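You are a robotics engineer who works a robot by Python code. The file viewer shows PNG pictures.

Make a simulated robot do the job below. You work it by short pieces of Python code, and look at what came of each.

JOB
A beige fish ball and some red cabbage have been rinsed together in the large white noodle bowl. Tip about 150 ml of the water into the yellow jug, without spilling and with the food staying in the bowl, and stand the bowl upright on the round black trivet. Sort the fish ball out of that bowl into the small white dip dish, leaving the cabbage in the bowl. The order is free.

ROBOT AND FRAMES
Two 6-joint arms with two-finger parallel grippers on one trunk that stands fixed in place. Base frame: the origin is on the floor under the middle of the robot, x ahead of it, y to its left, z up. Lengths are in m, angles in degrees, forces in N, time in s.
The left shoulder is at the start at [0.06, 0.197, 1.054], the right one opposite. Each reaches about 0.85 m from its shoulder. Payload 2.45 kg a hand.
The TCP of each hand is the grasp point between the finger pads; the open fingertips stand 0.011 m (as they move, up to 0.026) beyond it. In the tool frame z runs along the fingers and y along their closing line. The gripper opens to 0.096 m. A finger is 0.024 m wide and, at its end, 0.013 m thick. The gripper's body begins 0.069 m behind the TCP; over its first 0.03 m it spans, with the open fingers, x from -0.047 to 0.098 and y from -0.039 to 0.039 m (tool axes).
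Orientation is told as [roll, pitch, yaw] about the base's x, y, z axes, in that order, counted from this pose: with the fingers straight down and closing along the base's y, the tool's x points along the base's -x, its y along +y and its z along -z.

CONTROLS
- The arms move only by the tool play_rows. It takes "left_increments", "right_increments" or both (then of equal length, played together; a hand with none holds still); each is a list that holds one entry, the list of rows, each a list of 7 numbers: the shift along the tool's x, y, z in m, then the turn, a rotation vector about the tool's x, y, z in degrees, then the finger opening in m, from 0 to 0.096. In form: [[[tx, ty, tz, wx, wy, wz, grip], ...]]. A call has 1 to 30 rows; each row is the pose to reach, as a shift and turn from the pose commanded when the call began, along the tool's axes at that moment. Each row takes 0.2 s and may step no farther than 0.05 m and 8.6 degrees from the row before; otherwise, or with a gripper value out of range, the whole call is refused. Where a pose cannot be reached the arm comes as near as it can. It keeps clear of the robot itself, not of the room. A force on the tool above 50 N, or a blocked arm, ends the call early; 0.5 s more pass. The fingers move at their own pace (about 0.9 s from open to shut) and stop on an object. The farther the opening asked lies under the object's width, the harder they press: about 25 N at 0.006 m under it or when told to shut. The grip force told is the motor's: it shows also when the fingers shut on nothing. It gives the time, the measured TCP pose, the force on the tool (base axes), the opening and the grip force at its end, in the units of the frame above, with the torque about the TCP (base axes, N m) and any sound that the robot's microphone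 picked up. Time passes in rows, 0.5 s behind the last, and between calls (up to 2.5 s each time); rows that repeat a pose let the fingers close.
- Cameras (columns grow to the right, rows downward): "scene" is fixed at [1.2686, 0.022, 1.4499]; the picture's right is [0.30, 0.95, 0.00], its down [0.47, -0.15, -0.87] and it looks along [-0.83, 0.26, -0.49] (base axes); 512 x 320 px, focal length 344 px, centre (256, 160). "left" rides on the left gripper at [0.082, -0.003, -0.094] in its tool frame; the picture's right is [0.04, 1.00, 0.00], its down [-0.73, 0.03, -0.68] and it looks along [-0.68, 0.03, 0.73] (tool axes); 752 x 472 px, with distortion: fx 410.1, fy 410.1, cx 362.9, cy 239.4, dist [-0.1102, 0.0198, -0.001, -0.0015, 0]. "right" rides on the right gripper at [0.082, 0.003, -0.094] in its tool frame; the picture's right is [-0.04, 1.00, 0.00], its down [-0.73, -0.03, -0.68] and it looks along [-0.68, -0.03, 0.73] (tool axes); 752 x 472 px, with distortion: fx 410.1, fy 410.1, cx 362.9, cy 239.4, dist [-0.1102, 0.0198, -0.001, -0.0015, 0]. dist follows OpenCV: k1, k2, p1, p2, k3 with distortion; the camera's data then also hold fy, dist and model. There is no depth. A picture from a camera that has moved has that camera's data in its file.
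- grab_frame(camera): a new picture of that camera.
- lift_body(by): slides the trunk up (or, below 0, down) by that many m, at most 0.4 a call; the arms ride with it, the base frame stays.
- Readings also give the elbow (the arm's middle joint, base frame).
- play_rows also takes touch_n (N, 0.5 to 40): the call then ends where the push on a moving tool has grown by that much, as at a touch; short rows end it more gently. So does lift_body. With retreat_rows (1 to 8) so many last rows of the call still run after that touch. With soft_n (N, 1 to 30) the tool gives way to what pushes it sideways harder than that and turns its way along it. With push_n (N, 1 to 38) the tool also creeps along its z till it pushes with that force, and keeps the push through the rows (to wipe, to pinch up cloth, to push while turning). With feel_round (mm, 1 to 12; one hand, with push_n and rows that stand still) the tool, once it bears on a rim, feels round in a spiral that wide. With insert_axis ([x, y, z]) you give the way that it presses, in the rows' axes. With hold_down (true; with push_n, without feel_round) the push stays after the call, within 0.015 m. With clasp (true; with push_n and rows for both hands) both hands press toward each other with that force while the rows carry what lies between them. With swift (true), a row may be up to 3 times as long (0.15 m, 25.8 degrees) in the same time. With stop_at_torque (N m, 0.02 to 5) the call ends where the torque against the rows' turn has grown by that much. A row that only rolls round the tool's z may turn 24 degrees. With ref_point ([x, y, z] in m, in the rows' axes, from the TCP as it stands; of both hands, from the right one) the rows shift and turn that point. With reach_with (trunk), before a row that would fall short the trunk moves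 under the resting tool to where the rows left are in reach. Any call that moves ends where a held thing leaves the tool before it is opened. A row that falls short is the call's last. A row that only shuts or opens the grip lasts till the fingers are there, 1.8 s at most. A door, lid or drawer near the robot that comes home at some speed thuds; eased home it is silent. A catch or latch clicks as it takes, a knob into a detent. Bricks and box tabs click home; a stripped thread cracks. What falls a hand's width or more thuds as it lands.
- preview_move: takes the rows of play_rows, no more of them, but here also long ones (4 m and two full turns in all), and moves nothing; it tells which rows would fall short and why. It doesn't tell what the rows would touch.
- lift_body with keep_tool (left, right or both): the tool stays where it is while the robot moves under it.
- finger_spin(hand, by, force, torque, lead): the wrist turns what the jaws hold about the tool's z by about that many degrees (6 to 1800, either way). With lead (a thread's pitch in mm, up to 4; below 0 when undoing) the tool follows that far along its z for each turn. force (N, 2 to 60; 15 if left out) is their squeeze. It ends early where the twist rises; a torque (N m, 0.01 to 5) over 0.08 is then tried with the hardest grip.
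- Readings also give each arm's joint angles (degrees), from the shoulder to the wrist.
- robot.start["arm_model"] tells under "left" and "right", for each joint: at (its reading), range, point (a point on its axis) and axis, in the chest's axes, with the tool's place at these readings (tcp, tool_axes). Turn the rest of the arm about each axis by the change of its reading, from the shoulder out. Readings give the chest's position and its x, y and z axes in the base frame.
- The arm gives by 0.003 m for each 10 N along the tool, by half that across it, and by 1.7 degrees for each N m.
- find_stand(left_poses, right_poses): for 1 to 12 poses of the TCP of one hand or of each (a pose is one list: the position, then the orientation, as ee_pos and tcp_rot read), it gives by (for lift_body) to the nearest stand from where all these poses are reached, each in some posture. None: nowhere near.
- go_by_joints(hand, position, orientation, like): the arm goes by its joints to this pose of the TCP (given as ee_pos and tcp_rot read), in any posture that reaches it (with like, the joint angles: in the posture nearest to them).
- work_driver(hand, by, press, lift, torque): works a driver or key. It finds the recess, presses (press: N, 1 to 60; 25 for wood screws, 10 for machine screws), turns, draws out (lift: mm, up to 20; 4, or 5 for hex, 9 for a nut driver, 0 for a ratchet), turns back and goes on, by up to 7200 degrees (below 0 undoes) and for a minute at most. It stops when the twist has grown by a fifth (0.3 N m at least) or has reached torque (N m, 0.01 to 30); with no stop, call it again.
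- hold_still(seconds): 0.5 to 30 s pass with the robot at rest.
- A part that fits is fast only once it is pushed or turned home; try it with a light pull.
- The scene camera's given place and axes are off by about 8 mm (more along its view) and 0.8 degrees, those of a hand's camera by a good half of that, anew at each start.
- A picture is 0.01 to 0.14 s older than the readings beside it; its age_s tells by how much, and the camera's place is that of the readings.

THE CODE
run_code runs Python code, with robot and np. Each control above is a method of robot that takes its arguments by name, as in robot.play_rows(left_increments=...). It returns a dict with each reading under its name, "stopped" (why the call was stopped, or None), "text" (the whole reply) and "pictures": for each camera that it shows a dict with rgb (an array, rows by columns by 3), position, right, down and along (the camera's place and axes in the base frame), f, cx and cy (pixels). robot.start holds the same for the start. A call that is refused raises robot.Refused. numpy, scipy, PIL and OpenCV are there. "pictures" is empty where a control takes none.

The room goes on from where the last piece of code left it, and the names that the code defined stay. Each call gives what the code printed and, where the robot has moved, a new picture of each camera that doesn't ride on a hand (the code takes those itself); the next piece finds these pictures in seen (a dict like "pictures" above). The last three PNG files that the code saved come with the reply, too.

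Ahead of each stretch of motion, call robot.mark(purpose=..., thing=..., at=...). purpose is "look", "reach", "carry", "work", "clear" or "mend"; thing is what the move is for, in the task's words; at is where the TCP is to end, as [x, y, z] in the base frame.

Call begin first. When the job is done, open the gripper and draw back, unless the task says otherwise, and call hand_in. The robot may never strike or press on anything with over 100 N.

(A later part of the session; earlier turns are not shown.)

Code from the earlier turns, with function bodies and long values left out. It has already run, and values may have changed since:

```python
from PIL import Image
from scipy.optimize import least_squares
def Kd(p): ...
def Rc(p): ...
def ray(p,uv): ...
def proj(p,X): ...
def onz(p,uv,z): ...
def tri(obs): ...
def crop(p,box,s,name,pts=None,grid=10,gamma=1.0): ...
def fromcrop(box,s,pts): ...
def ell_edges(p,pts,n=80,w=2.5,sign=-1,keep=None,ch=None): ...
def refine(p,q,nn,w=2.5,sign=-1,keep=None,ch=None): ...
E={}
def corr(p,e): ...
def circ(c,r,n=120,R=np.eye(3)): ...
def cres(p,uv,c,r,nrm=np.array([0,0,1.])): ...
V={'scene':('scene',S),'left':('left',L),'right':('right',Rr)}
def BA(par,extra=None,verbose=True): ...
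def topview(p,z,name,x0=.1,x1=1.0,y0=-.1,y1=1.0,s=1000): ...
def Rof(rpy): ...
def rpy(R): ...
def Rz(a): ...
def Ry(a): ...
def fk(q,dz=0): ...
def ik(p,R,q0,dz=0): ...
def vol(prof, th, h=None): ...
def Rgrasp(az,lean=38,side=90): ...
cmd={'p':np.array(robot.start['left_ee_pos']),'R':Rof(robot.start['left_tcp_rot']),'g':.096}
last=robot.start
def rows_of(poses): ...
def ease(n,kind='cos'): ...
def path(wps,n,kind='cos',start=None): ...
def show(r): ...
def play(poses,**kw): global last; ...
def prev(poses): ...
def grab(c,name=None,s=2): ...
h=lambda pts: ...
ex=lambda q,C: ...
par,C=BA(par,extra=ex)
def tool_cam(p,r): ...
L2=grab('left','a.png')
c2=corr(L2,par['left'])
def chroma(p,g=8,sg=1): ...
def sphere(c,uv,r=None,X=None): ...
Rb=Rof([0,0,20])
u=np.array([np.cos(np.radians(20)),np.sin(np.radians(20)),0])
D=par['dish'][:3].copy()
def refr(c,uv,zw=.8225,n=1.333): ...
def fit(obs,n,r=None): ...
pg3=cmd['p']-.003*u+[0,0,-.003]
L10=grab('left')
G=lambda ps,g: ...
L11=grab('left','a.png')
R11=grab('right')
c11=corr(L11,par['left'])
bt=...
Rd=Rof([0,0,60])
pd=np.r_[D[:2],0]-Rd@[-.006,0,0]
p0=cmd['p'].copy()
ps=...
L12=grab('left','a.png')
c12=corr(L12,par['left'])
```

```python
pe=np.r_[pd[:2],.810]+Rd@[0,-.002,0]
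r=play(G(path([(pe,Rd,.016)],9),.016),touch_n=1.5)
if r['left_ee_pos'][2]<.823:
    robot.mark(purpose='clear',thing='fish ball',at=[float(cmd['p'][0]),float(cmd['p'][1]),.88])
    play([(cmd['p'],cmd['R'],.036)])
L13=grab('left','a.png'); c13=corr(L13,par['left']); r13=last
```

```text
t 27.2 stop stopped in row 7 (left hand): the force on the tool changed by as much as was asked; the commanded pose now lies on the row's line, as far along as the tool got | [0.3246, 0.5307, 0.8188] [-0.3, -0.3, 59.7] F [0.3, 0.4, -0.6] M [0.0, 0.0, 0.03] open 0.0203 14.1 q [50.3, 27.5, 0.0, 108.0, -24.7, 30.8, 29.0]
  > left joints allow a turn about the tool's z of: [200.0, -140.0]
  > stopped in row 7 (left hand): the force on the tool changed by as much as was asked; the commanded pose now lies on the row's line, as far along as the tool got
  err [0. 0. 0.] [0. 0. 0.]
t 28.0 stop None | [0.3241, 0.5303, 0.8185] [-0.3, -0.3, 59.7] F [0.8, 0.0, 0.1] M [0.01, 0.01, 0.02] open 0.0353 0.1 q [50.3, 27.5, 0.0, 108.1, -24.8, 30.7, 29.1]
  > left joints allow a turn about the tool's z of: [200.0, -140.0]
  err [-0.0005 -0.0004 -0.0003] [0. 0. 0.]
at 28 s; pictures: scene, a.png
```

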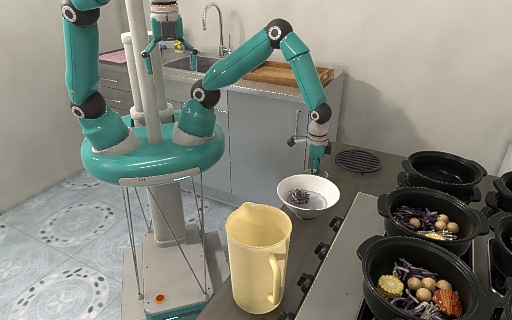

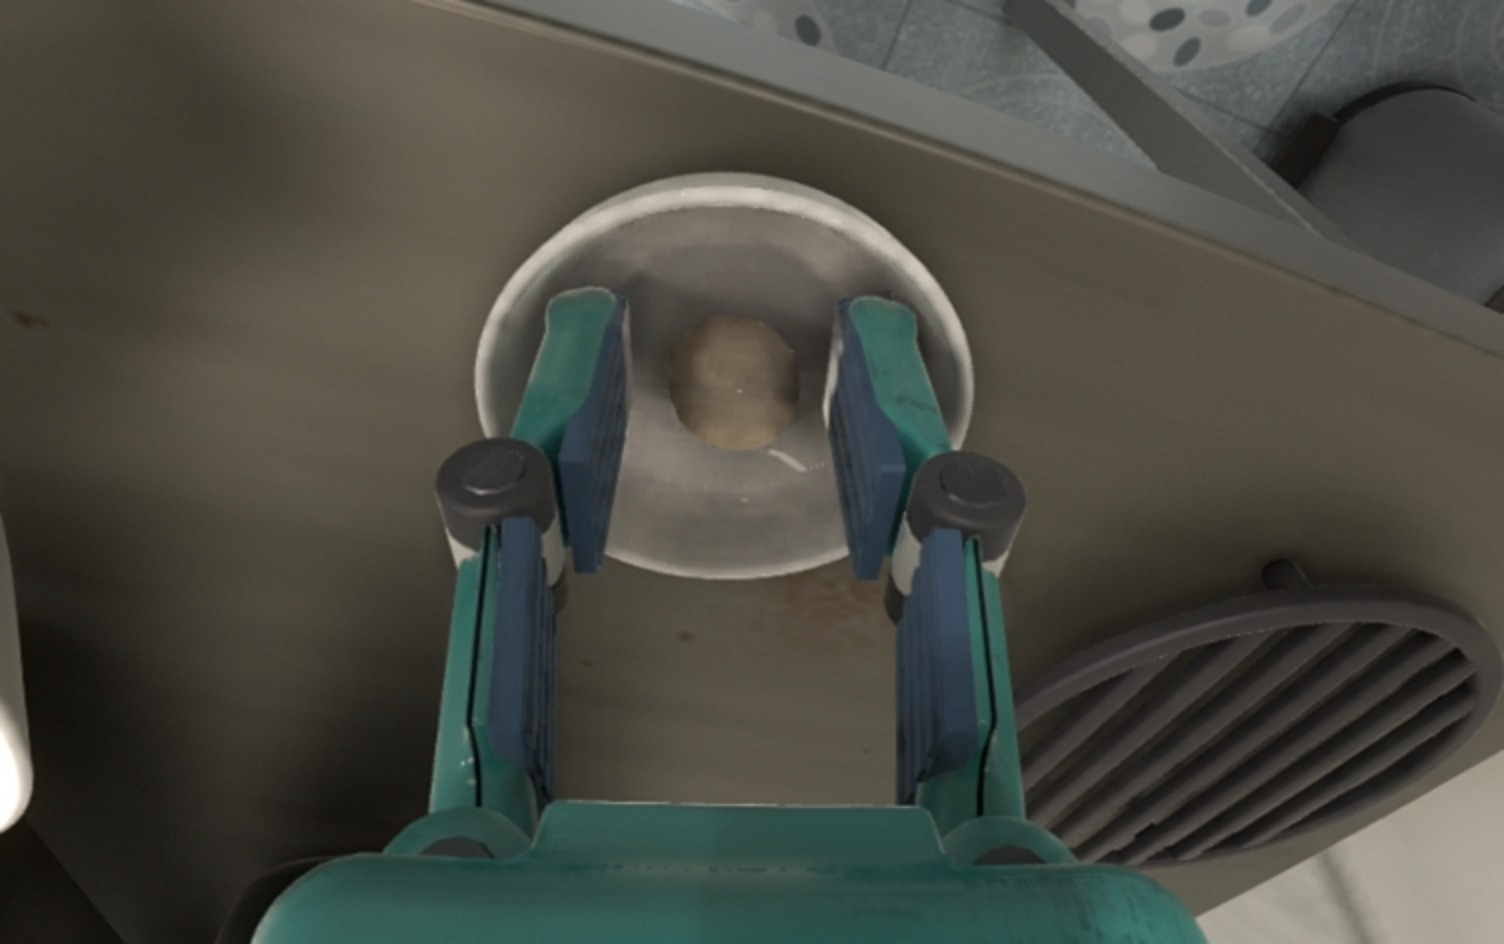

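```python
for k,p in [('L2',L2),('L11',L11),('L12',L12)]: V[k]=('left',p); par['v_'+k]=np.zeros(6)
def auto_edges(p,c,cen,r,R=np.eye(3),w=6,sign=-1,keep=None,n=180,ch=None):
    a=proj(c,circ(cen,r,n,R)); t=np.roll(a,-1,0)-np.roll(a,1,0); nn=np.c_[t[:,1],-t[:,0]]; nn/=np.linalg.norm(nn,axis=1,keepdims=True)
    b=proj(c,circ(cen,r*1.01,n,R))-a; nn*=np.sign((nn*b).sum(1))[:,None]
    return refine(p,a,nn,w,sign,keep,ch)
E['rim','L2']=auto_edges(L2,c2,par['rim'][:3],.095,keep=lambda a:not(205<a[0]<280 or 445<a[0]<520))
E['rim','L11']=auto_edges(L11,c11,par['rim'][:3],.095,keep=lambda a:not(240<a[0]<336 or 396<a[0]<490))
E['water','L2']=auto_edges(L2,c2,par['water'][:3],.064,sign=1,keep=lambda a:not(248<a[0]<315 or 415<a[0]<485))
E['dish','L12']=auto_edges(L12,c12,par['dish'][:3],.0445,w=8,keep=lambda a:(130<a[1]<205 or 338<a[0]<392))
E['triv','L12']=h([(1030,818),(1110,825),(1200,816),(1300,783),(1390,730),(1445,672),(1464,620),(1440,573),(1390,554),(1300,549),(1200,562),(1100,598),(1010,655)])
E['triv','left']=fromcrop((600,0),10,[(235,5),(300,62),(400,103),(520,120),(620,117),(740,98),(880,25)])
par['triv']=np.array([.26,.748,.795,.088])
par,C=BA(par,extra=ex,verbose=False)
for k in ['left','rim','water','jug','jugb','dish','triv']: print(k,par[k])
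for k in ['scene','left','L12']: print(k,cres(C[k],E['triv',k],par['triv'][:3],par['triv'][3]).round(1))
B=par['rim'][:3].copy(); J=par['jug'][:3].copy(); TV=par['triv'][:3].copy()
# outer profile from silhouettes
sil=[(C['L12'],h([(0,205),(15,240),(22,280),(20,297),(40,370),(60,440),(72,500),(80,570),(93,660)])),(C['scene'],fromcrop((270,165),16,[(240,635),(280,675),(330,722),(385,768),(410,808),(460,850),(520,870),(600,879)]))]
for z in np.arange(.78,.862,.01):
    print(round(z,3),[round(float(np.linalg.norm(onz(c,uv,z)[:,:2]-B[:2],axis=1).min()),4) for c,uv in sil])
w11=auto_edges(L11,C['L11'],np.r_[B[:2],.822],.0625,sign=1,keep=lambda a:a[1]<148); 
wr=auto_edges(R11,C['right'],np.r_[B[:2],.822],.0625,w=3,sign=1,keep=lambda a:not(a[0]>648 and a[1]>105))
s=least_squares(lambda c:np.r_[cres(C['L11'],w11,np.r_[B[:2],c[0]],c[1]),cres(C['right'],wr,np.r_[B[:2],c[0]],c[1])],[.82,.06],loss='soft_l1'); print('water now',s.x)
crop(L11,(280,0,460,140),7,'a.png')
```

```text
left [ 0.0074  0.0038 -0.0019  0.0008  0.0034 -0.0037]
rim [0.4897 0.4261 0.8612 0.0952]
water [0.4895 0.426  0.8235 0.0641]
jug [0.7356 0.1898 0.9858 0.0696]
jugb [0.7358 0.1899 0.7764 0.0589]
dish [0.329  0.5359 0.8051 0.0438]
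triv [0.2589 0.7531 0.7936 0.0897]
scene [ 0.1  0.7  0.6  0.1 -0.3 -0.2  0.2  0.3  0.3  0.  -0.1 -0.3 -0.1 -0.1]
left [-0.  -0.5 -0.1  0.3  0.1 -0.9  0.1]
L12 [ 1.2  0.2 -1.4 -1.   0.1  1.2  0.1 -1.3  0.1  0.7 -0.8 -0.   2.4]
0.78 [0.0343, 0.0374]
0.79 [0.0419, 0.0432]
0.8 [0.0507, 0.0509]
0.81 [0.0583, 0.0596]
0.82 [0.0666, 0.068]
0.83 [0.0741, 0.0755]
0.84 [0.0808, 0.0829]
0.85 [0.0873, 0.0914]
0.86 [0.0934, 0.1011]
water now [0.8204 0.0627]
at 28 s; pictures: a.png
```

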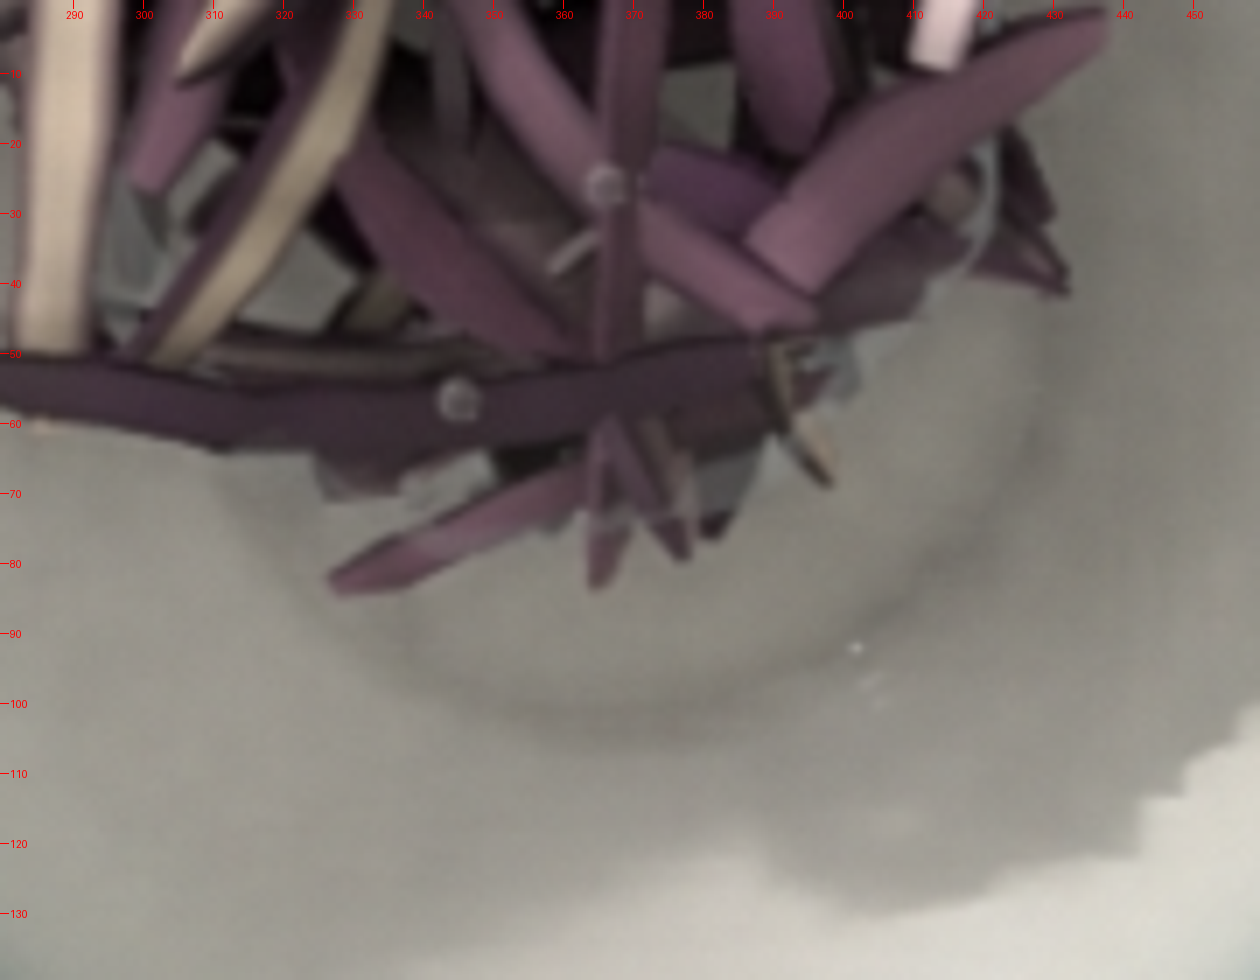

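```python
fl=fromcrop((280,0),7,[(230,490),(320,630),(460,705),(640,730),(820,660),(950,560),(1030,420),(1040,330)])
o,w=refr(C['L11'],fl,zw=.8215)
for z in [.782,.786,.79]: print(z,np.linalg.norm((o+w*((z-o[:,2])/w[:,2])[:,None])[:,:2]-B[:2],axis=1))
prof=np.array([(0,-.0755),(.030,-.0755),(.0445,-.061),(.0535,-.051),(.0641,-.0377),(.0762,-.021),(.091,0)])
print('V0',vol(prof,0,-.0397),[(t,round(vol(prof,t))) for t in range(22,44,2)])
LEAN=35; g=np.array([-.0841,0,-.0144])
def hand(c,Rbowl): return c+Rbowl@g,Rbowl@Rgrasp(0,LEAN)
for az in [-30,-40]:
    q=np.array(last['left_joint angles'])
    pG,RG=hand(B,Rz(az)); pre=pG-.06*RG[:,2]
    for p,R,_ in path([(cmd['p']+[0,0,.05],cmd['R'],.036),(pre,RG,.036)],6)+[(pG,RG,0)]:
        q,e=ik(p,R,q); print(az,'app',q.round(0),round(e,4))
    for th,hh in [(0,.11),(20,.05),(30,.04),(38,.035),(42,.03)]:
        Rw=Rz(az)@Ry(th); lip=J+Rz(az)@[-.02,0,hh]
        p,R=hand(lip-Rw@[.095,0,0],Rw); q,e=ik(p,R,q); print(az,'pour',th,p,q.round(0),round(e,4))
    c0=J+Rz(az)@[-.16,0,.1]
    for t in np.linspace(0,1,5):
        p,R=hand(c0*(1-t)+t*(TV+[0,0,.085]),Rz(az*(1-t)+t*0)); q,e=ik(p,R,q); print(az,'triv',t,q.round(0),round(e,4))
```

```text
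0.782 [0.0314 0.0328 0.0322 0.0319 0.0302 0.0306 0.0306 0.0298]
0.786 [0.0306 0.0317 0.0309 0.0305 0.029  0.0296 0.03   0.0293]
0.79 [0.0299 0.0306 0.0297 0.0292 0.0279 0.0287 0.0293 0.0289]
V0 260.05047524785294 [(22, 354), (24, 313), (26, 274), (28, 238), (30, 204), (32, 172), (34, 142), (36, 115), (38, 92), (40, 71), (42, 54)]
-30 app [ 50.  26.   0. 108. -24.  32.  28.] 0.0
-30 app [ 49.  22.   0. 108. -22.  37.  27.] 0.0
-30 app [ 49.  19.   0. 108. -15.  37.  21.] 0.0
-30 app [ 52.  18.   0. 109.   7.  35.   0.] 0.0
-30 app [ 55.  19.   0. 110.  32.  37. -23.] 0.0
-30 app [ 56.  20.  -0. 111.  41.  38. -32.] 0.0
-30 app [ 53.  28.   0. 110.  48.  31. -38.] 0.0
-30 pour 0 [0.5632 0.2893 1.0814] [11. 15.  0. 96.  7. 40. 40.] 0.0
-30 pour 20 [0.5683 0.2864 1.0835] [  3.  25.   0.  77. -12.  65.  58.] 0.0
-30 pour 30 [0.5777 0.2809 1.1029] [ -1.  33.   0.  59. -18.  84.  61.] 0.0
-30 pour 38 [0.5884 0.2748 1.1197] [ -3.  45.   0.  35. -22. 103.  59.] 0.0
-30 pour 42 [0.5947 0.2711 1.1249] [ -5.  56.  -0.  13. -26. 116.  55.] 0.024
-30 triv 0.0 [ 16.   9.  -0. 103.  11.  39.  32.] 0.0
-30 triv 0.25 [ 39.   4.  -0. 113.  27.  37.   5.] 0.0
-30 triv 0.5 [ 63.   9.  -0. 111.  39.  43. -19.] 0.0
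-30 triv 0.75 [ 80.  22.  -0.  96.  43.  50. -28.] 0.0
-30 triv 1.0 [ 91.  40.  -0.  68.  42.  61. -25.] 0.0
-40 app [ 50.  26.  -0. 108. -24.  32.  28.] 0.0
-40 app [ 49.  22.   0. 108. -22.  37.  27.] 0.0
-40 app [ 49.  20.  -0. 107. -14.  38.  19.] 0.0
-40 app [ 52.  20.  -0. 105.   7.  40.  -4.] 0.0
-40 app [ 55.  23.  -0. 101.  26.  45. -24.] 0.0
-40 app [ 56.  25.  -0. 100.  33.  48. -31.] 0.0
-40 app [ 53.  32.  -0. 101.  37.  40. -35.] 0.0
-40 pour 0 [0.5831 0.3178 1.0814] [16. 21. -0. 83. 13. 52. 24.] 0.0
-40 pour 20 [0.5876 0.314  1.0835] [ 7. 30. -0. 65. -9. 72. 43.] 0.0
-40 pour 30 [0.5959 0.307  1.1029] [  2.  39.  -0.  47. -17.  90.  46.] 0.0
-40 pour 38 [0.6054 0.2991 1.1197] [ -1.  55.   0.  13. -24. 112.  42.] 0.02
-40 pour 42 [0.6109 0.2944 1.1249] [ -3.  56.   0.  13. -27. 113.  43.] 0.0746
-40 triv 0.0 [ 21.  86.   0. -62.  17. 132.  39.] 0.0
-40 triv 0.25 [ 41.  91.   0. -76.  28. 138.  39.] 0.0
-40 triv 0.5 [ 63.  94.   0. -76.  37. 134.  35.] 0.0
-40 triv 0.75 [ 80.  95.   0. -65.  39. 124.  24.] 0.0
-40 triv 1.0 [ 91.  90.   0. -41.  38. 108.  12.] 0.0
at 28 s; pictures: none, as the robot has not moved
```

```python
AZ=-26; pG,RG=hand(B,Rz(AZ)); pre=pG-.058*RG[:,2]
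robot.mark(purpose='reach',thing='large white noodle bowl',at=[float(x) for x in pG])
ps=G(path([(cmd['p']+[0,0,.045],cmd['R'],.036),(pre,RG,.036)],13),.036); prev(ps)
play(ps)
L14=grab('left','a.png'); c14=corr(L14,par['left']); r14=last; R14=grab('right','b.png')
```

```text
every row is in reach
t 31.1 stop None | [0.3828, 0.4769, 0.8936] [-35.1, -0.1, 64.0] F [0.1, 0.0, 0.2] M [0.01, -0.02, -0.02] open 0.0353 0.0 q [55.7, 18.5, 0.0, 115.1, 45.8, 34.1, -33.2]
  > left joints allow a turn about the tool's z of: [140.0, -200.0]
  err [-0.0014 -0.0007 -0.0007] [ 0.05 -0.13 -0.  ]
at 31 s; pictures: scene, a.png, b.png
```

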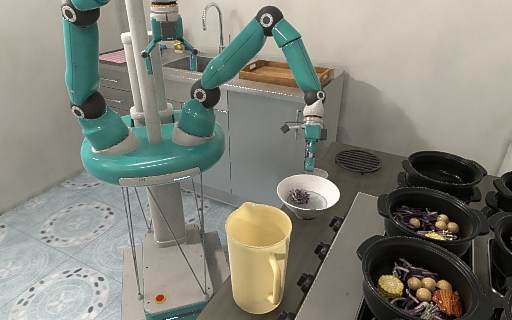

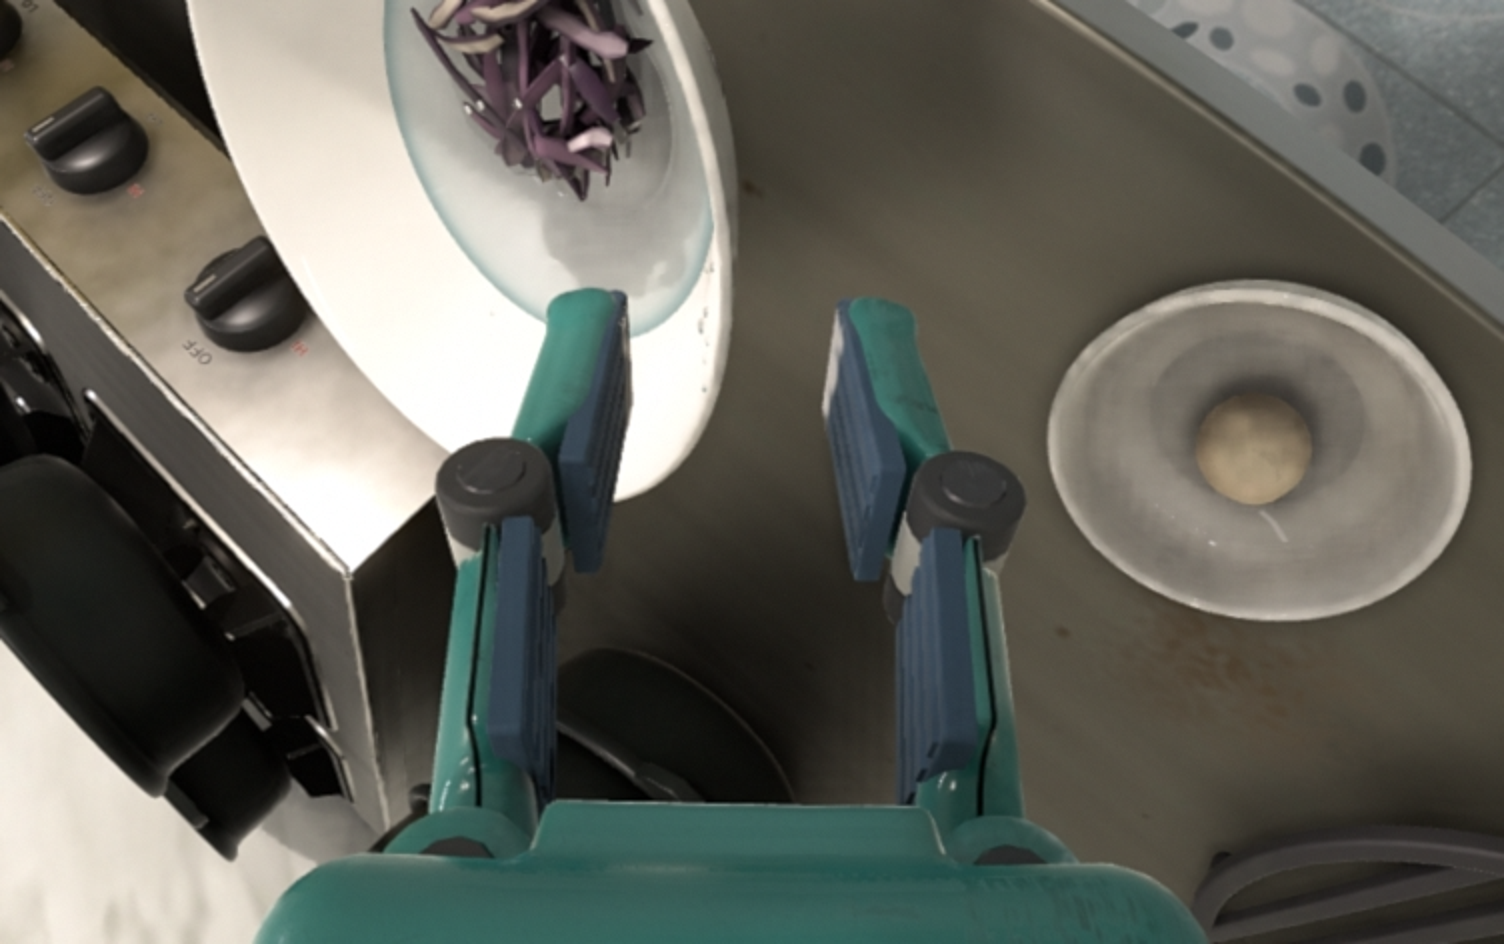

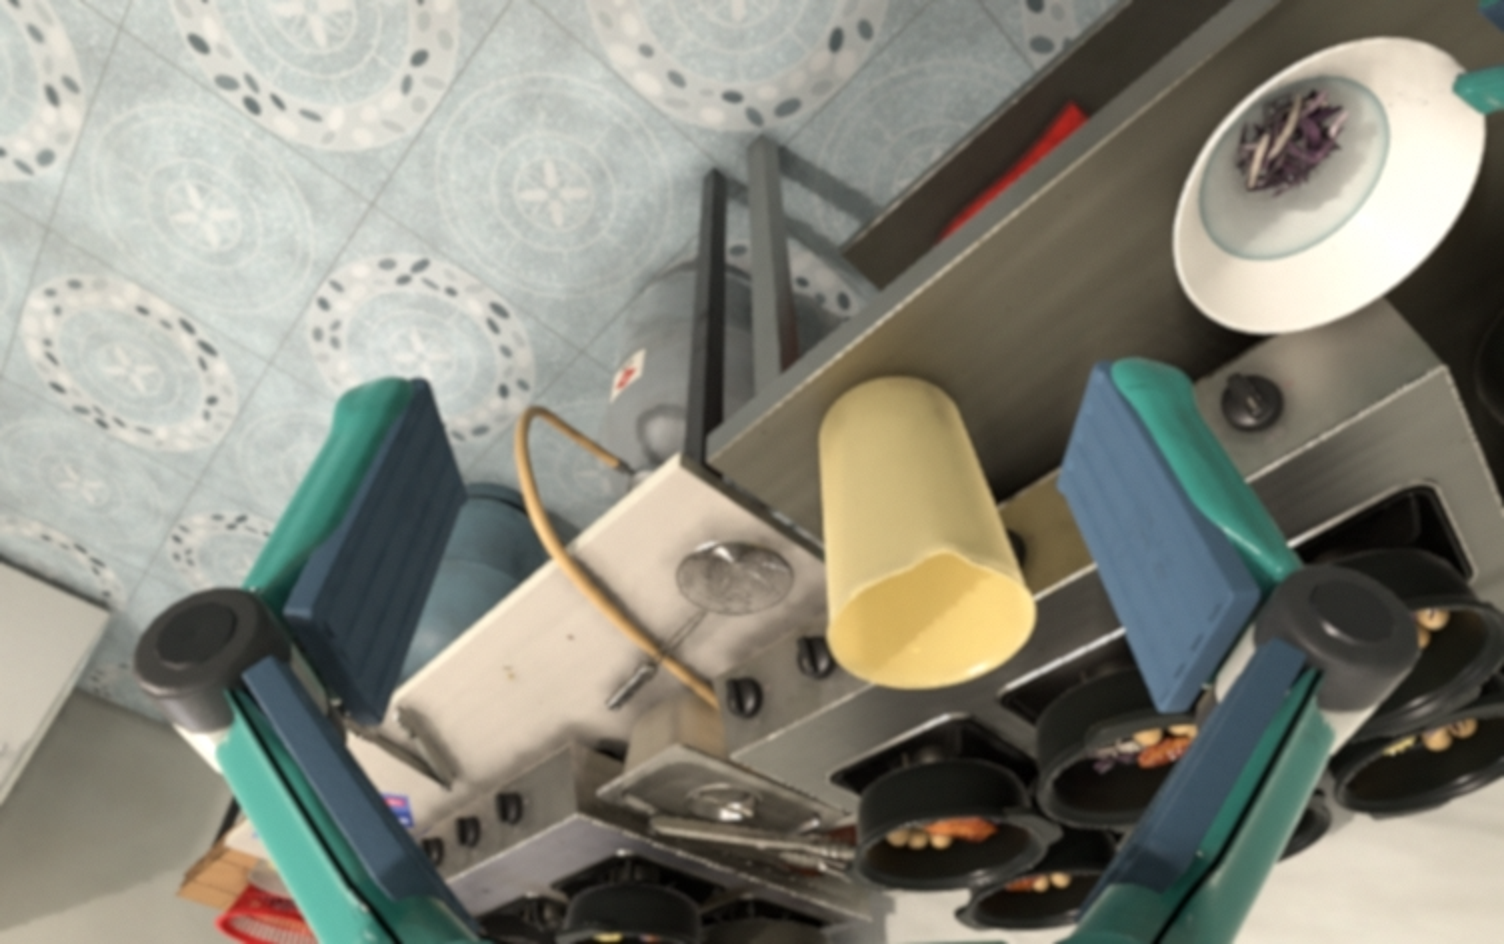

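```python
e14=auto_edges(L14,c14,B,.0952,w=7,keep=lambda a:(a[0]<205) or (a[0]>320 and a[1]>150) )
s=least_squares(lambda c:cres(c14,e14,c,.0952),B,loss='soft_l1',x_scale=.001); print(B,s.x,s.fun.std(),len(e14)); B14=s.x
print('tool-frame diff',RG.T@(B14-B))
crop(L14,(70,0,430,280),4,'a.png',pts=proj(c14,circ(B,.0952,200)),grid=20)
```

```text
[0.4897 0.4261 0.8612] [0.4879 0.4259 0.8603] 1.0162841494064416 67
tool-frame diff [ 0.0009  0.0018 -0.0001]
at 31 s; pictures: a.png
```

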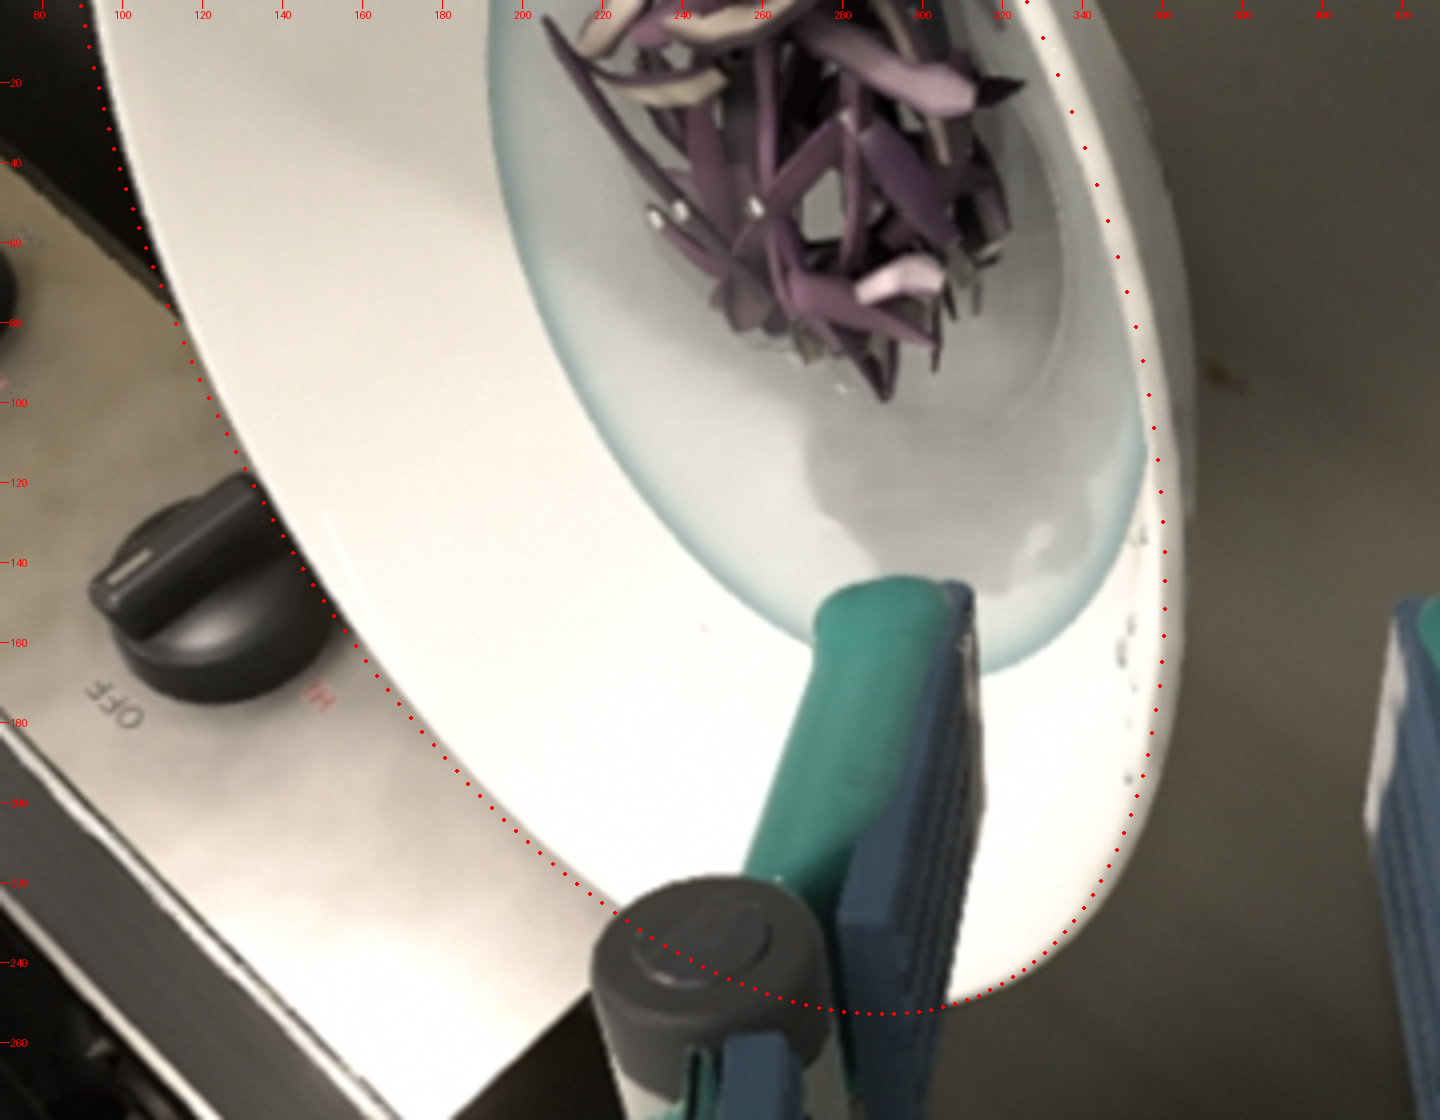

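```python
B=(B+B14)/2; pG,RG=hand(B,Rz(AZ))
ps=G(path([(pG,RG,.022)],7),.022)+[(pG,RG,0.0)]
play(ps)
L15=grab('left','a.png'); c15=corr(L15,par['left']); r15=last; R15=grab('right'); crop(R15,(572,0,752,180),6,'c.png',gamma=.8)
```

```text
t 33.5 stop None | [0.414, 0.4605, 0.8467] [-35.5, 0.1, 64.1] F [0.8, -0.4, -0.7] M [-0.15, -0.31, 0.01] open 0.0113 24.8 q [52.4, 26.5, 0.0, 114.2, 55.5, 28.1, -41.5]
  > left joints allow a turn about the tool's z of: [130.0, -210.0]
  err [ 0.0008 -0.0024  0.0004] [-0.31 -0.41  0.1 ]
at 34 s; pictures: scene, a.png, c.png
```

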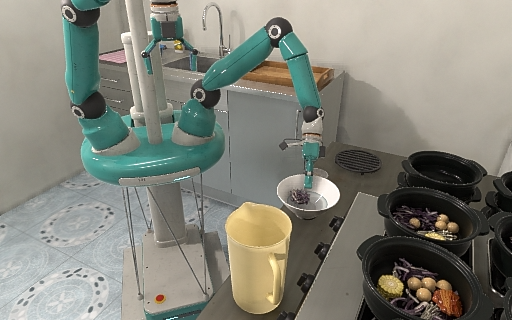

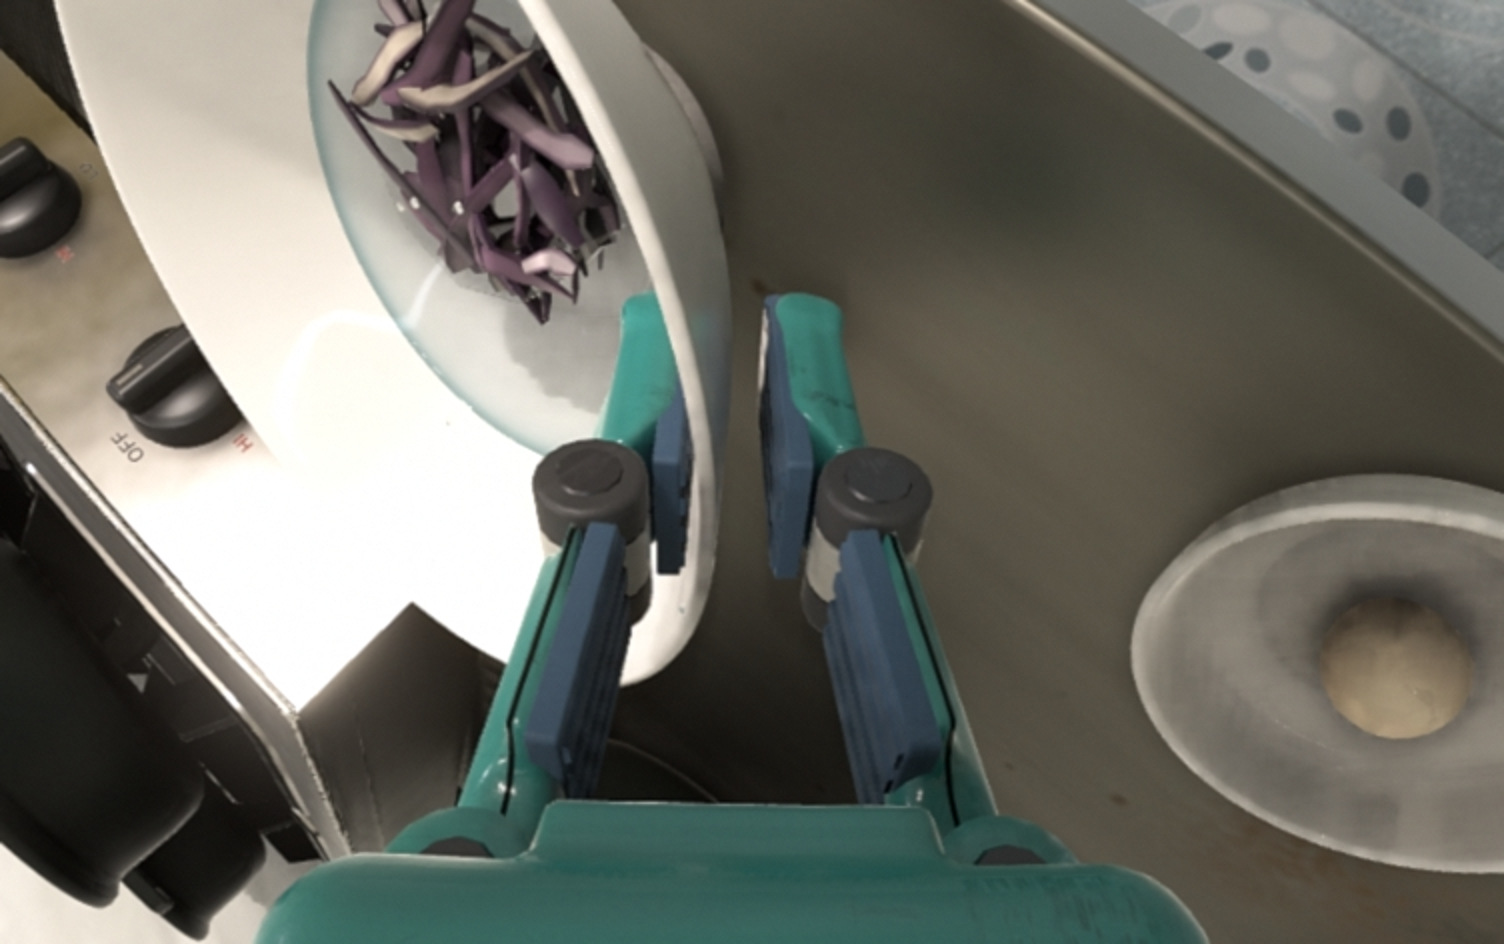

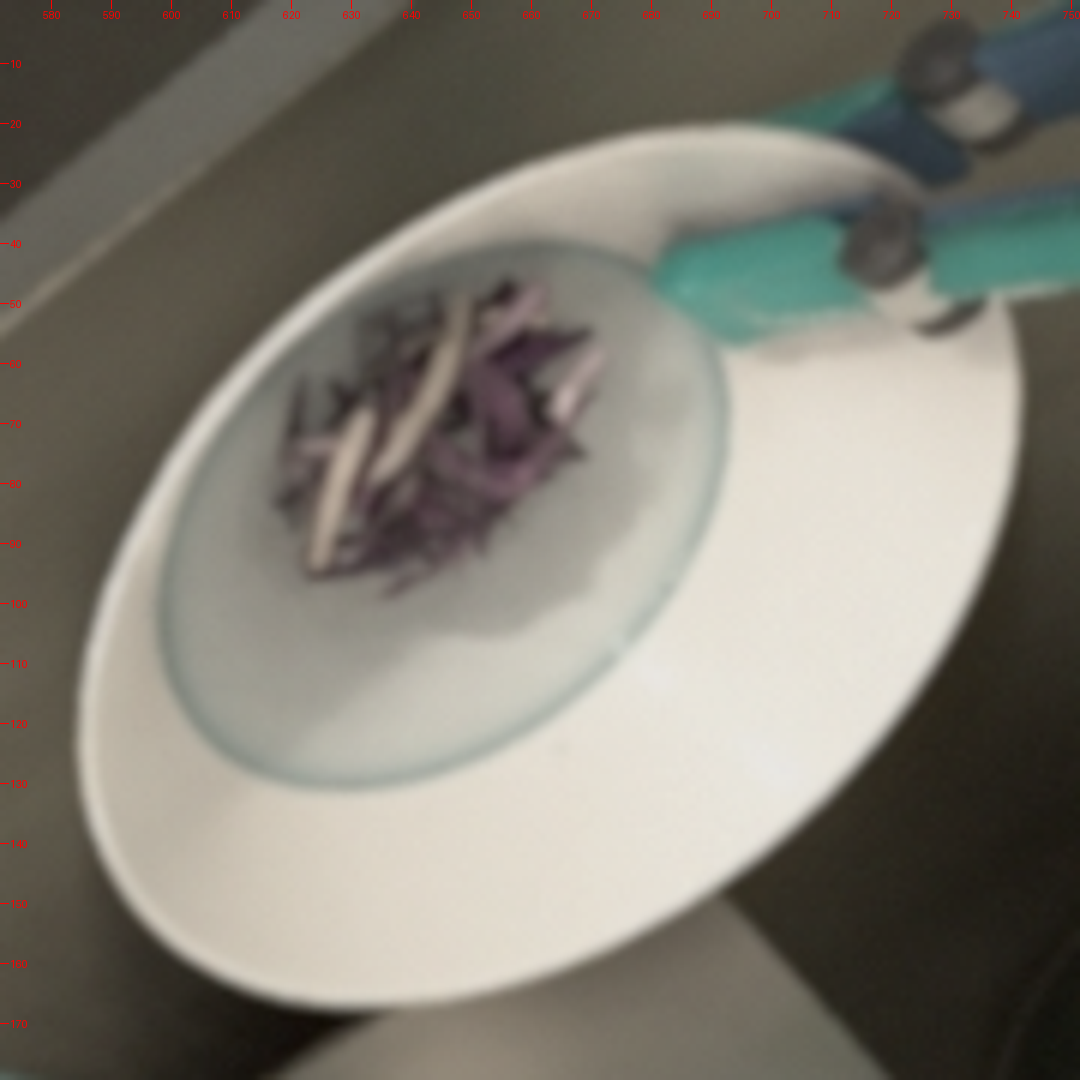

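```python
robot.mark(purpose='carry',thing='large white noodle bowl',at=[.55,.26,1.085])
p1=cmd['p']+[0,0,.03]
play(G(path([(p1,RG,0)],7),0.0))
L16=grab('left','a.png'); c16=corr(L16,par['left']); r16=last; R16=grab('right'); crop(R16,(572,0,752,200),5,'c.png',gamma=.8); S16=grab('scene')
```

```text
t 35.3 stop None | [0.4144, 0.4625, 0.8748] [-34.5, 0.4, 64.1] F [-1.4, -0.4, -7.5] M [0.23, 0.51, 0.01] open 0.0122 25.3 q [51.1, 22.5, 0.0, 113.8, 47.4, 29.8, -31.5]
  > left joints allow a turn about the tool's z of: [140.0, -200.0]
  err [ 0.0012 -0.0004 -0.0015] [-0.14  0.62  0.1 ]
at 35 s; pictures: scene, a.png, c.png
```

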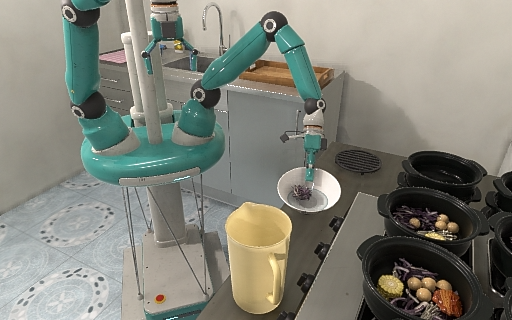

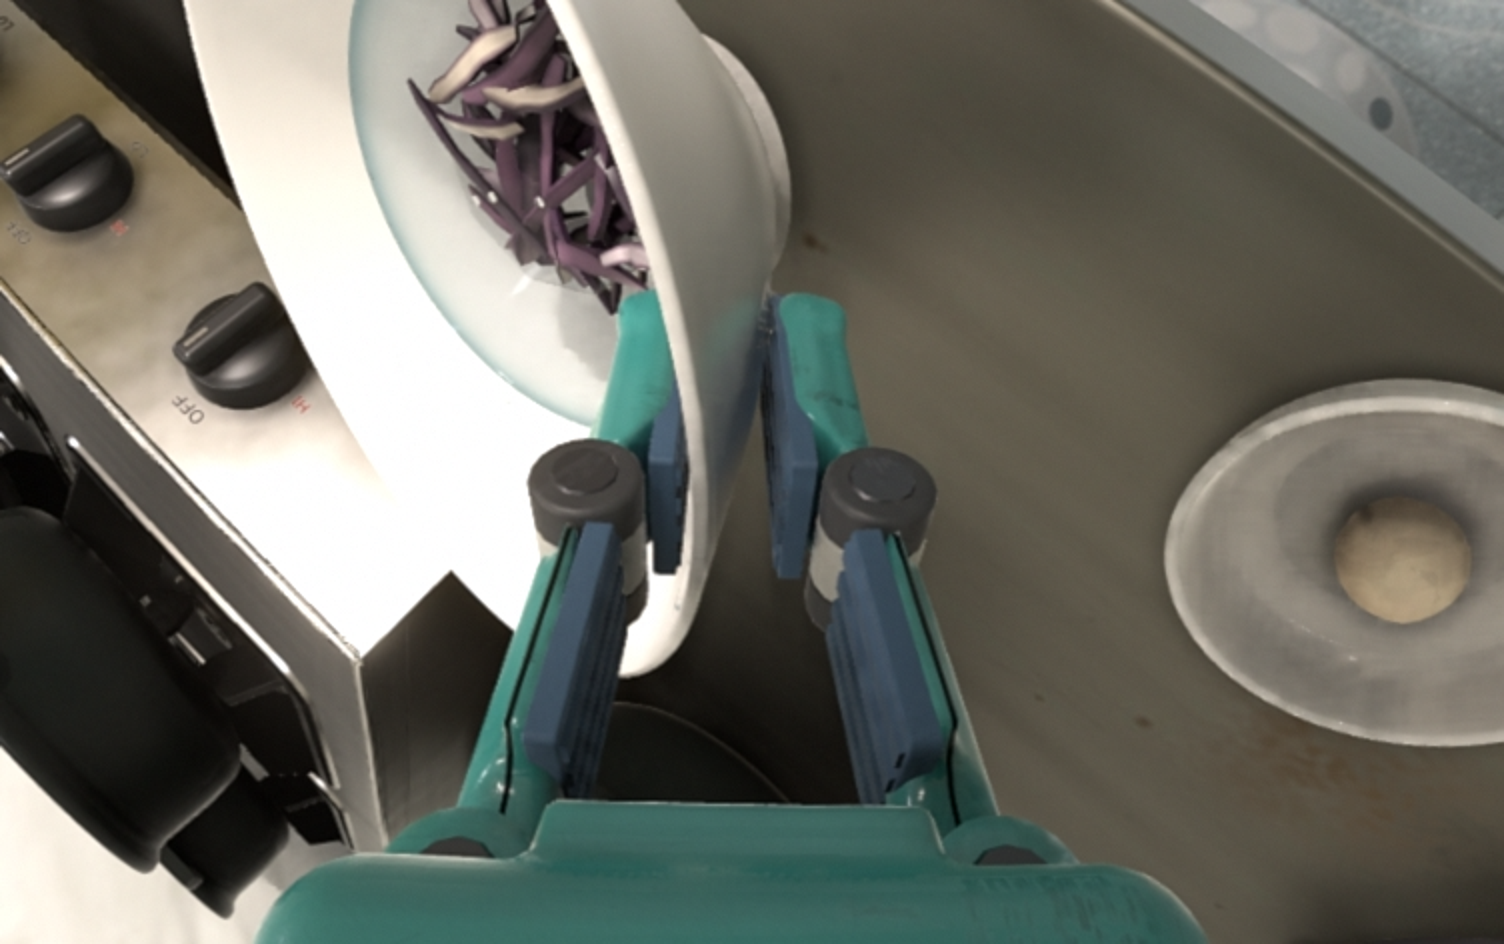

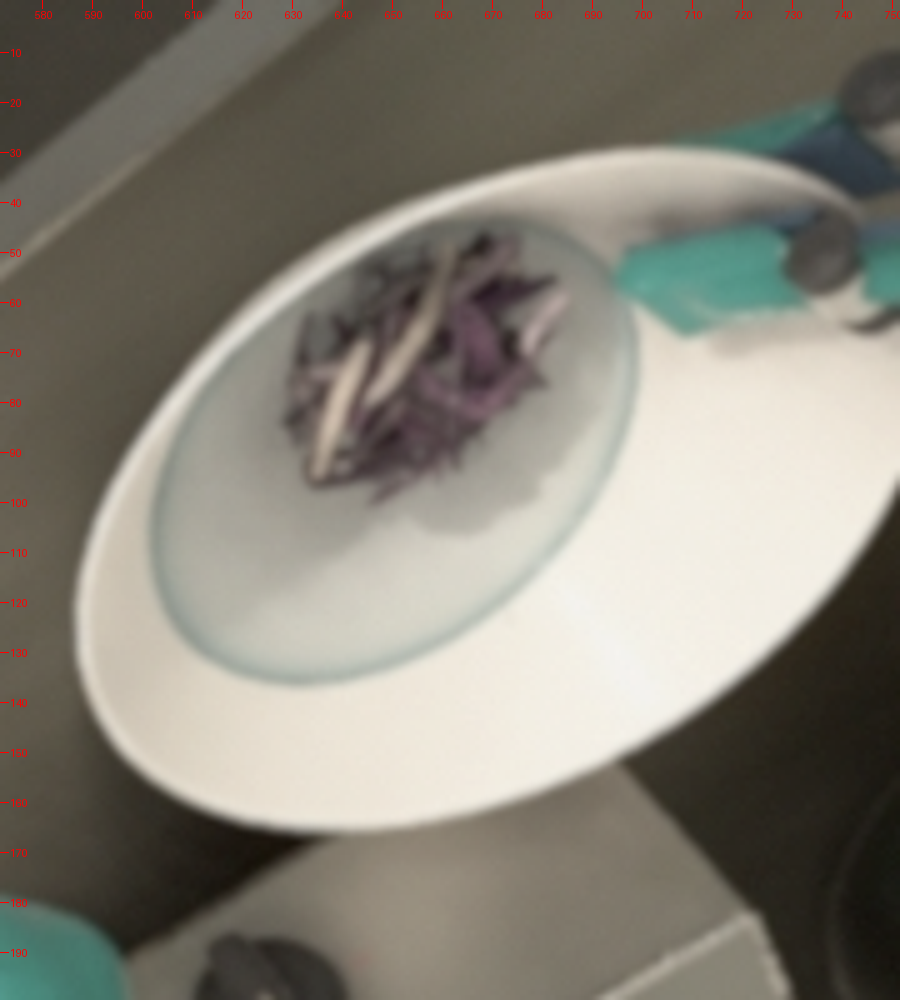

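```python
def nrm_of(a,b):
    v=np.array([a,b,1.]); return v/np.linalg.norm(v)
def frame_of(n):
    x=np.cross([0,1,0],n); x/=np.linalg.norm(x); return np.c_[x,np.cross(n,x),n]
def fit_bowl(obs,c0,n0):
    def f(x): return np.concatenate([cres(c,e,x[:3],.0952,nrm_of(x[3],x[4]))*w for c,e,w in obs])
    s=least_squares(f,np.r_[c0,n0[:2]/n0[2]],loss='soft_l1',x_scale=[.001]*3+[.01]*2)
    return s.x[:3],nrm_of(*s.x[3:]),s.fun.std()
def tiltinfo(n): return round(float(np.degrees(np.arccos(n[2]))),2),round(float(np.degrees(np.arctan2(n[1],n[0]))),1)
eL=h([(186,2),(200,80),(222,165),(262,275),(310,370),(365,455),(630,679),(665,660),(690,615)])
eR=ell_edges(R16,fromcrop((572,0),5,[(74,620),(150,420),(380,215),(640,146),(820,190),(895,490),(620,765),(350,832),(150,770)]),keep=lambda a:not(a[0]>700 and a[1]<72))
cR=corr(R16,par['right'])
bc,bn,sd=fit_bowl([(c16,eL,1),(cR,eR,1)],B+[0,0,.02],np.array([.1,0,1])); print(bc,tiltinfo(bn),sd)
r=robot.hold_still(seconds=3); last=r; show(r); print(r['left_mean force'],r['right_mean force'])
L17=grab('left'); r17=r
def rimrow(p,rows=(10,40,80,110)):
    return [round(float(refine(p,[np.array([x0,y])],[np.array([1.,0])],w=25,sign=1)[0][0]),2) for y,x0 in zip(rows,(94,100,111,122))]
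print(rimrow(L16),rimrow(L17))
Image.fromarray(np.clip(128+2*(L17['rgb'].astype(int)-L16['rgb']),0,255).astype(np.uint8)).save('a.png')
```

```text
[0.4898 0.4244 0.8743] (10.74, -29.1) 0.8138117651603637
t 38.3 stop None | [0.4144, 0.4625, 0.8746] [-34.5, 0.4, 64.1] F [-0.8, -0.2, -6.8] M [0.26, 0.5, 0.02] open 0.0122 24.6 q [51.1, 22.5, 0.0, 113.8, 47.5, 29.8, -31.5]
[0.01, -0.08, -7.31] [0.09, -0.1, 0.1]
[93.15, 100.14, 112.21, 123.57] [93.18, 100.17, 112.29, 123.68]
at 38 s; pictures: scene, a.png
```

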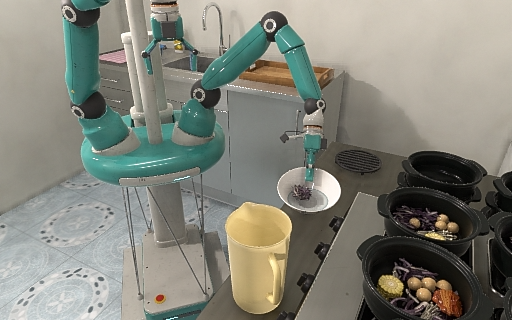

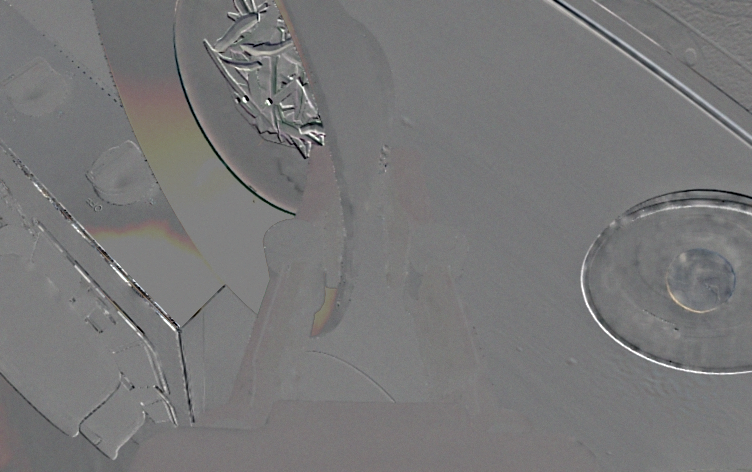

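```python
def set_inhand(bc,bn,r):
    # bowl pose relative to the commanded hand pose (takes in the arm's give), and to the measured one
    global IH,IM
    def rel(p,R):
        x=np.cross(-R[:,0],bn); x/=np.linalg.norm(x)
        return R.T@(bc-p),R.T@np.c_[x,np.cross(bn,x),bn]
    IH=rel(cmd['p'],cmd['R']); IM=rel(np.array(r['left_ee_pos']),Rof(r['left_tcp_rot']))
set_inhand(bc,bn,r16); print(IH, cmd['R']@IH[1])
def hand2(c,Rw): R=Rw@IH[1].T; return c-R@IH[0],R,0.0
def bowl_of(p,R,I=None): I=I or IH; return p+R@I[0],R@I[1]
OP=[(.0952,0),(.0885,-.011),(.082,-.021),(.075,-.031),(.067,-.041),(.059,-.051),(.051,-.061),(.043,-.071),(.037,-.08),(.037,-.0855),(.02,-.0855)]
BP=np.concatenate([circ([0,0,z],r,90) for r,z in OP])
JP=np.r_[circ(J,.0696,120),[par['spout']],[par['spout']+[.006,.012,0]],[par['spout']+[.006,-.012,0]]]
JP=np.concatenate([JP-[0,0,d] for d in np.arange(0,.2,.01)])
from scipy.spatial import cKDTree
JT=cKDTree(JP)
def clear(p,R): c,Rw=bowl_of(p,R); return JT.query(c+BP@Rw.T)[0].min()
PAZ=-20
def pour_pose(th,off=.006,hh=None):
    if hh is None: hh=np.interp(th,[10,22,26,30,36,42],[.10,.077,.068,.061,.051,.042])
    Rw=Rz(PAZ)@Ry(th); lip=J+Rz(PAZ)@[off,0,hh]; return hand2(lip-Rw@[.0952,0,0],Rw)
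q=np.array(last['left_joint angles'])
w1=hand2(np.array([.505,.400,.985]),Rz(-25)@Ry(9)); w2=hand2(np.array([.565,.310,1.092]),Rz(-22)@Ry(12))
ps=path([w1,w2,pour_pose(22)],26)
for p,R,_ in ps[1::3]+[pour_pose(t) for t in (26,30,36,40,43)]:
    q,e=ik(p,R,q); print(p,q.round(0),round(e,3),round(clear(p,R),3),tiltinfo(bowl_of(p,R)[1][:,2]))
Pp=np.array([bowl_of(cmd['p'],cmd['R'])[0]]*2+[bowl_of(p,R)[0] for p,R,_ in ps+ps[-1:]]); print('acc',np.abs(np.diff(Pp,2,axis=0)/.04).max(0))
prev(ps)
```

```text
(array([ 0.001 , -0.0691,  0.0508]), array([[ 0.    , -1.    ,  0.01  ],
       [-0.6981, -0.0071, -0.716 ],
       [ 0.716 , -0.007 , -0.698 ]])) [[ 0.8831  0.44    0.1629]
 [-0.4307  0.8979 -0.0906]
 [-0.1861  0.0098  0.9825]]
[0.4134 0.4624 0.8827] [ 51.  22.  -0. 114.  48.  31. -32.] 0.0 0.176 (10.57, -28.9)
[0.4157 0.4578 0.914 ] [ 50.  17.  -0. 114.  44.  33. -26.] 0.0 0.171 (9.82, -28.0)
[0.4233 0.4446 0.9637] [ 46.  11.  -0. 114.  39.  36. -15.] 0.0 0.157 (9.08, -26.1)
[0.4384 0.4179 1.0214] [ 39.   5.  -0. 113.  30.  39.   2.] 0.0 0.13 (9.29, -23.7)
[0.4667 0.3706 1.078 ] [ 26.   1.  -0. 109.  15.  40.  27.] 0.0 0.106 (10.81, -22.7)
[0.5014 0.3239 1.1029] [ 14.   4.  -0. 104.   2.  42.  49.] 0.0 0.081 (13.23, -21.4)
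[0.5397 0.2842 1.1136] [ 5. 11. -0. 95. -8. 48. 64.] 0.0 0.054 (17.29, -20.6)
[0.5691 0.257  1.1169] [ -0.  18.  -0.  85. -12.  54.  72.] 0.0 0.03 (20.72, -20.1)
[0.5799 0.2473 1.1172] [ -2.  20.  -0.  82. -13.  57.  74.] 0.0 0.022 (22.0, -20.0)
[0.5839 0.2459 1.1201] [ -3.  24.  -0.  75. -15.  64.  75.] 0.0 0.022 (26.0, -20.0)
[0.5886 0.2442 1.1246] [ -4.  27.  -0.  68. -16.  71.  75.] 0.0 0.024 (30.0, -20.0)
[0.5971 0.2411 1.1312] [ -5.  35.   0.  54. -17.  84.  75.] 0.0 0.026 (36.0, -20.0)
[0.6036 0.2387 1.1357] [ -6.  41.   0.  42. -18.  94.  74.] 0.0 0.026 (40.0, -20.0)
[0.609  0.2368 1.1402] [ -7.  50.   0.  24. -20. 105.  71.] 0.0 0.028 (43.0, -20.0)
acc [0.0588 0.077  0.1283]
every row is in reach
at 38 s; pictures: scene
```

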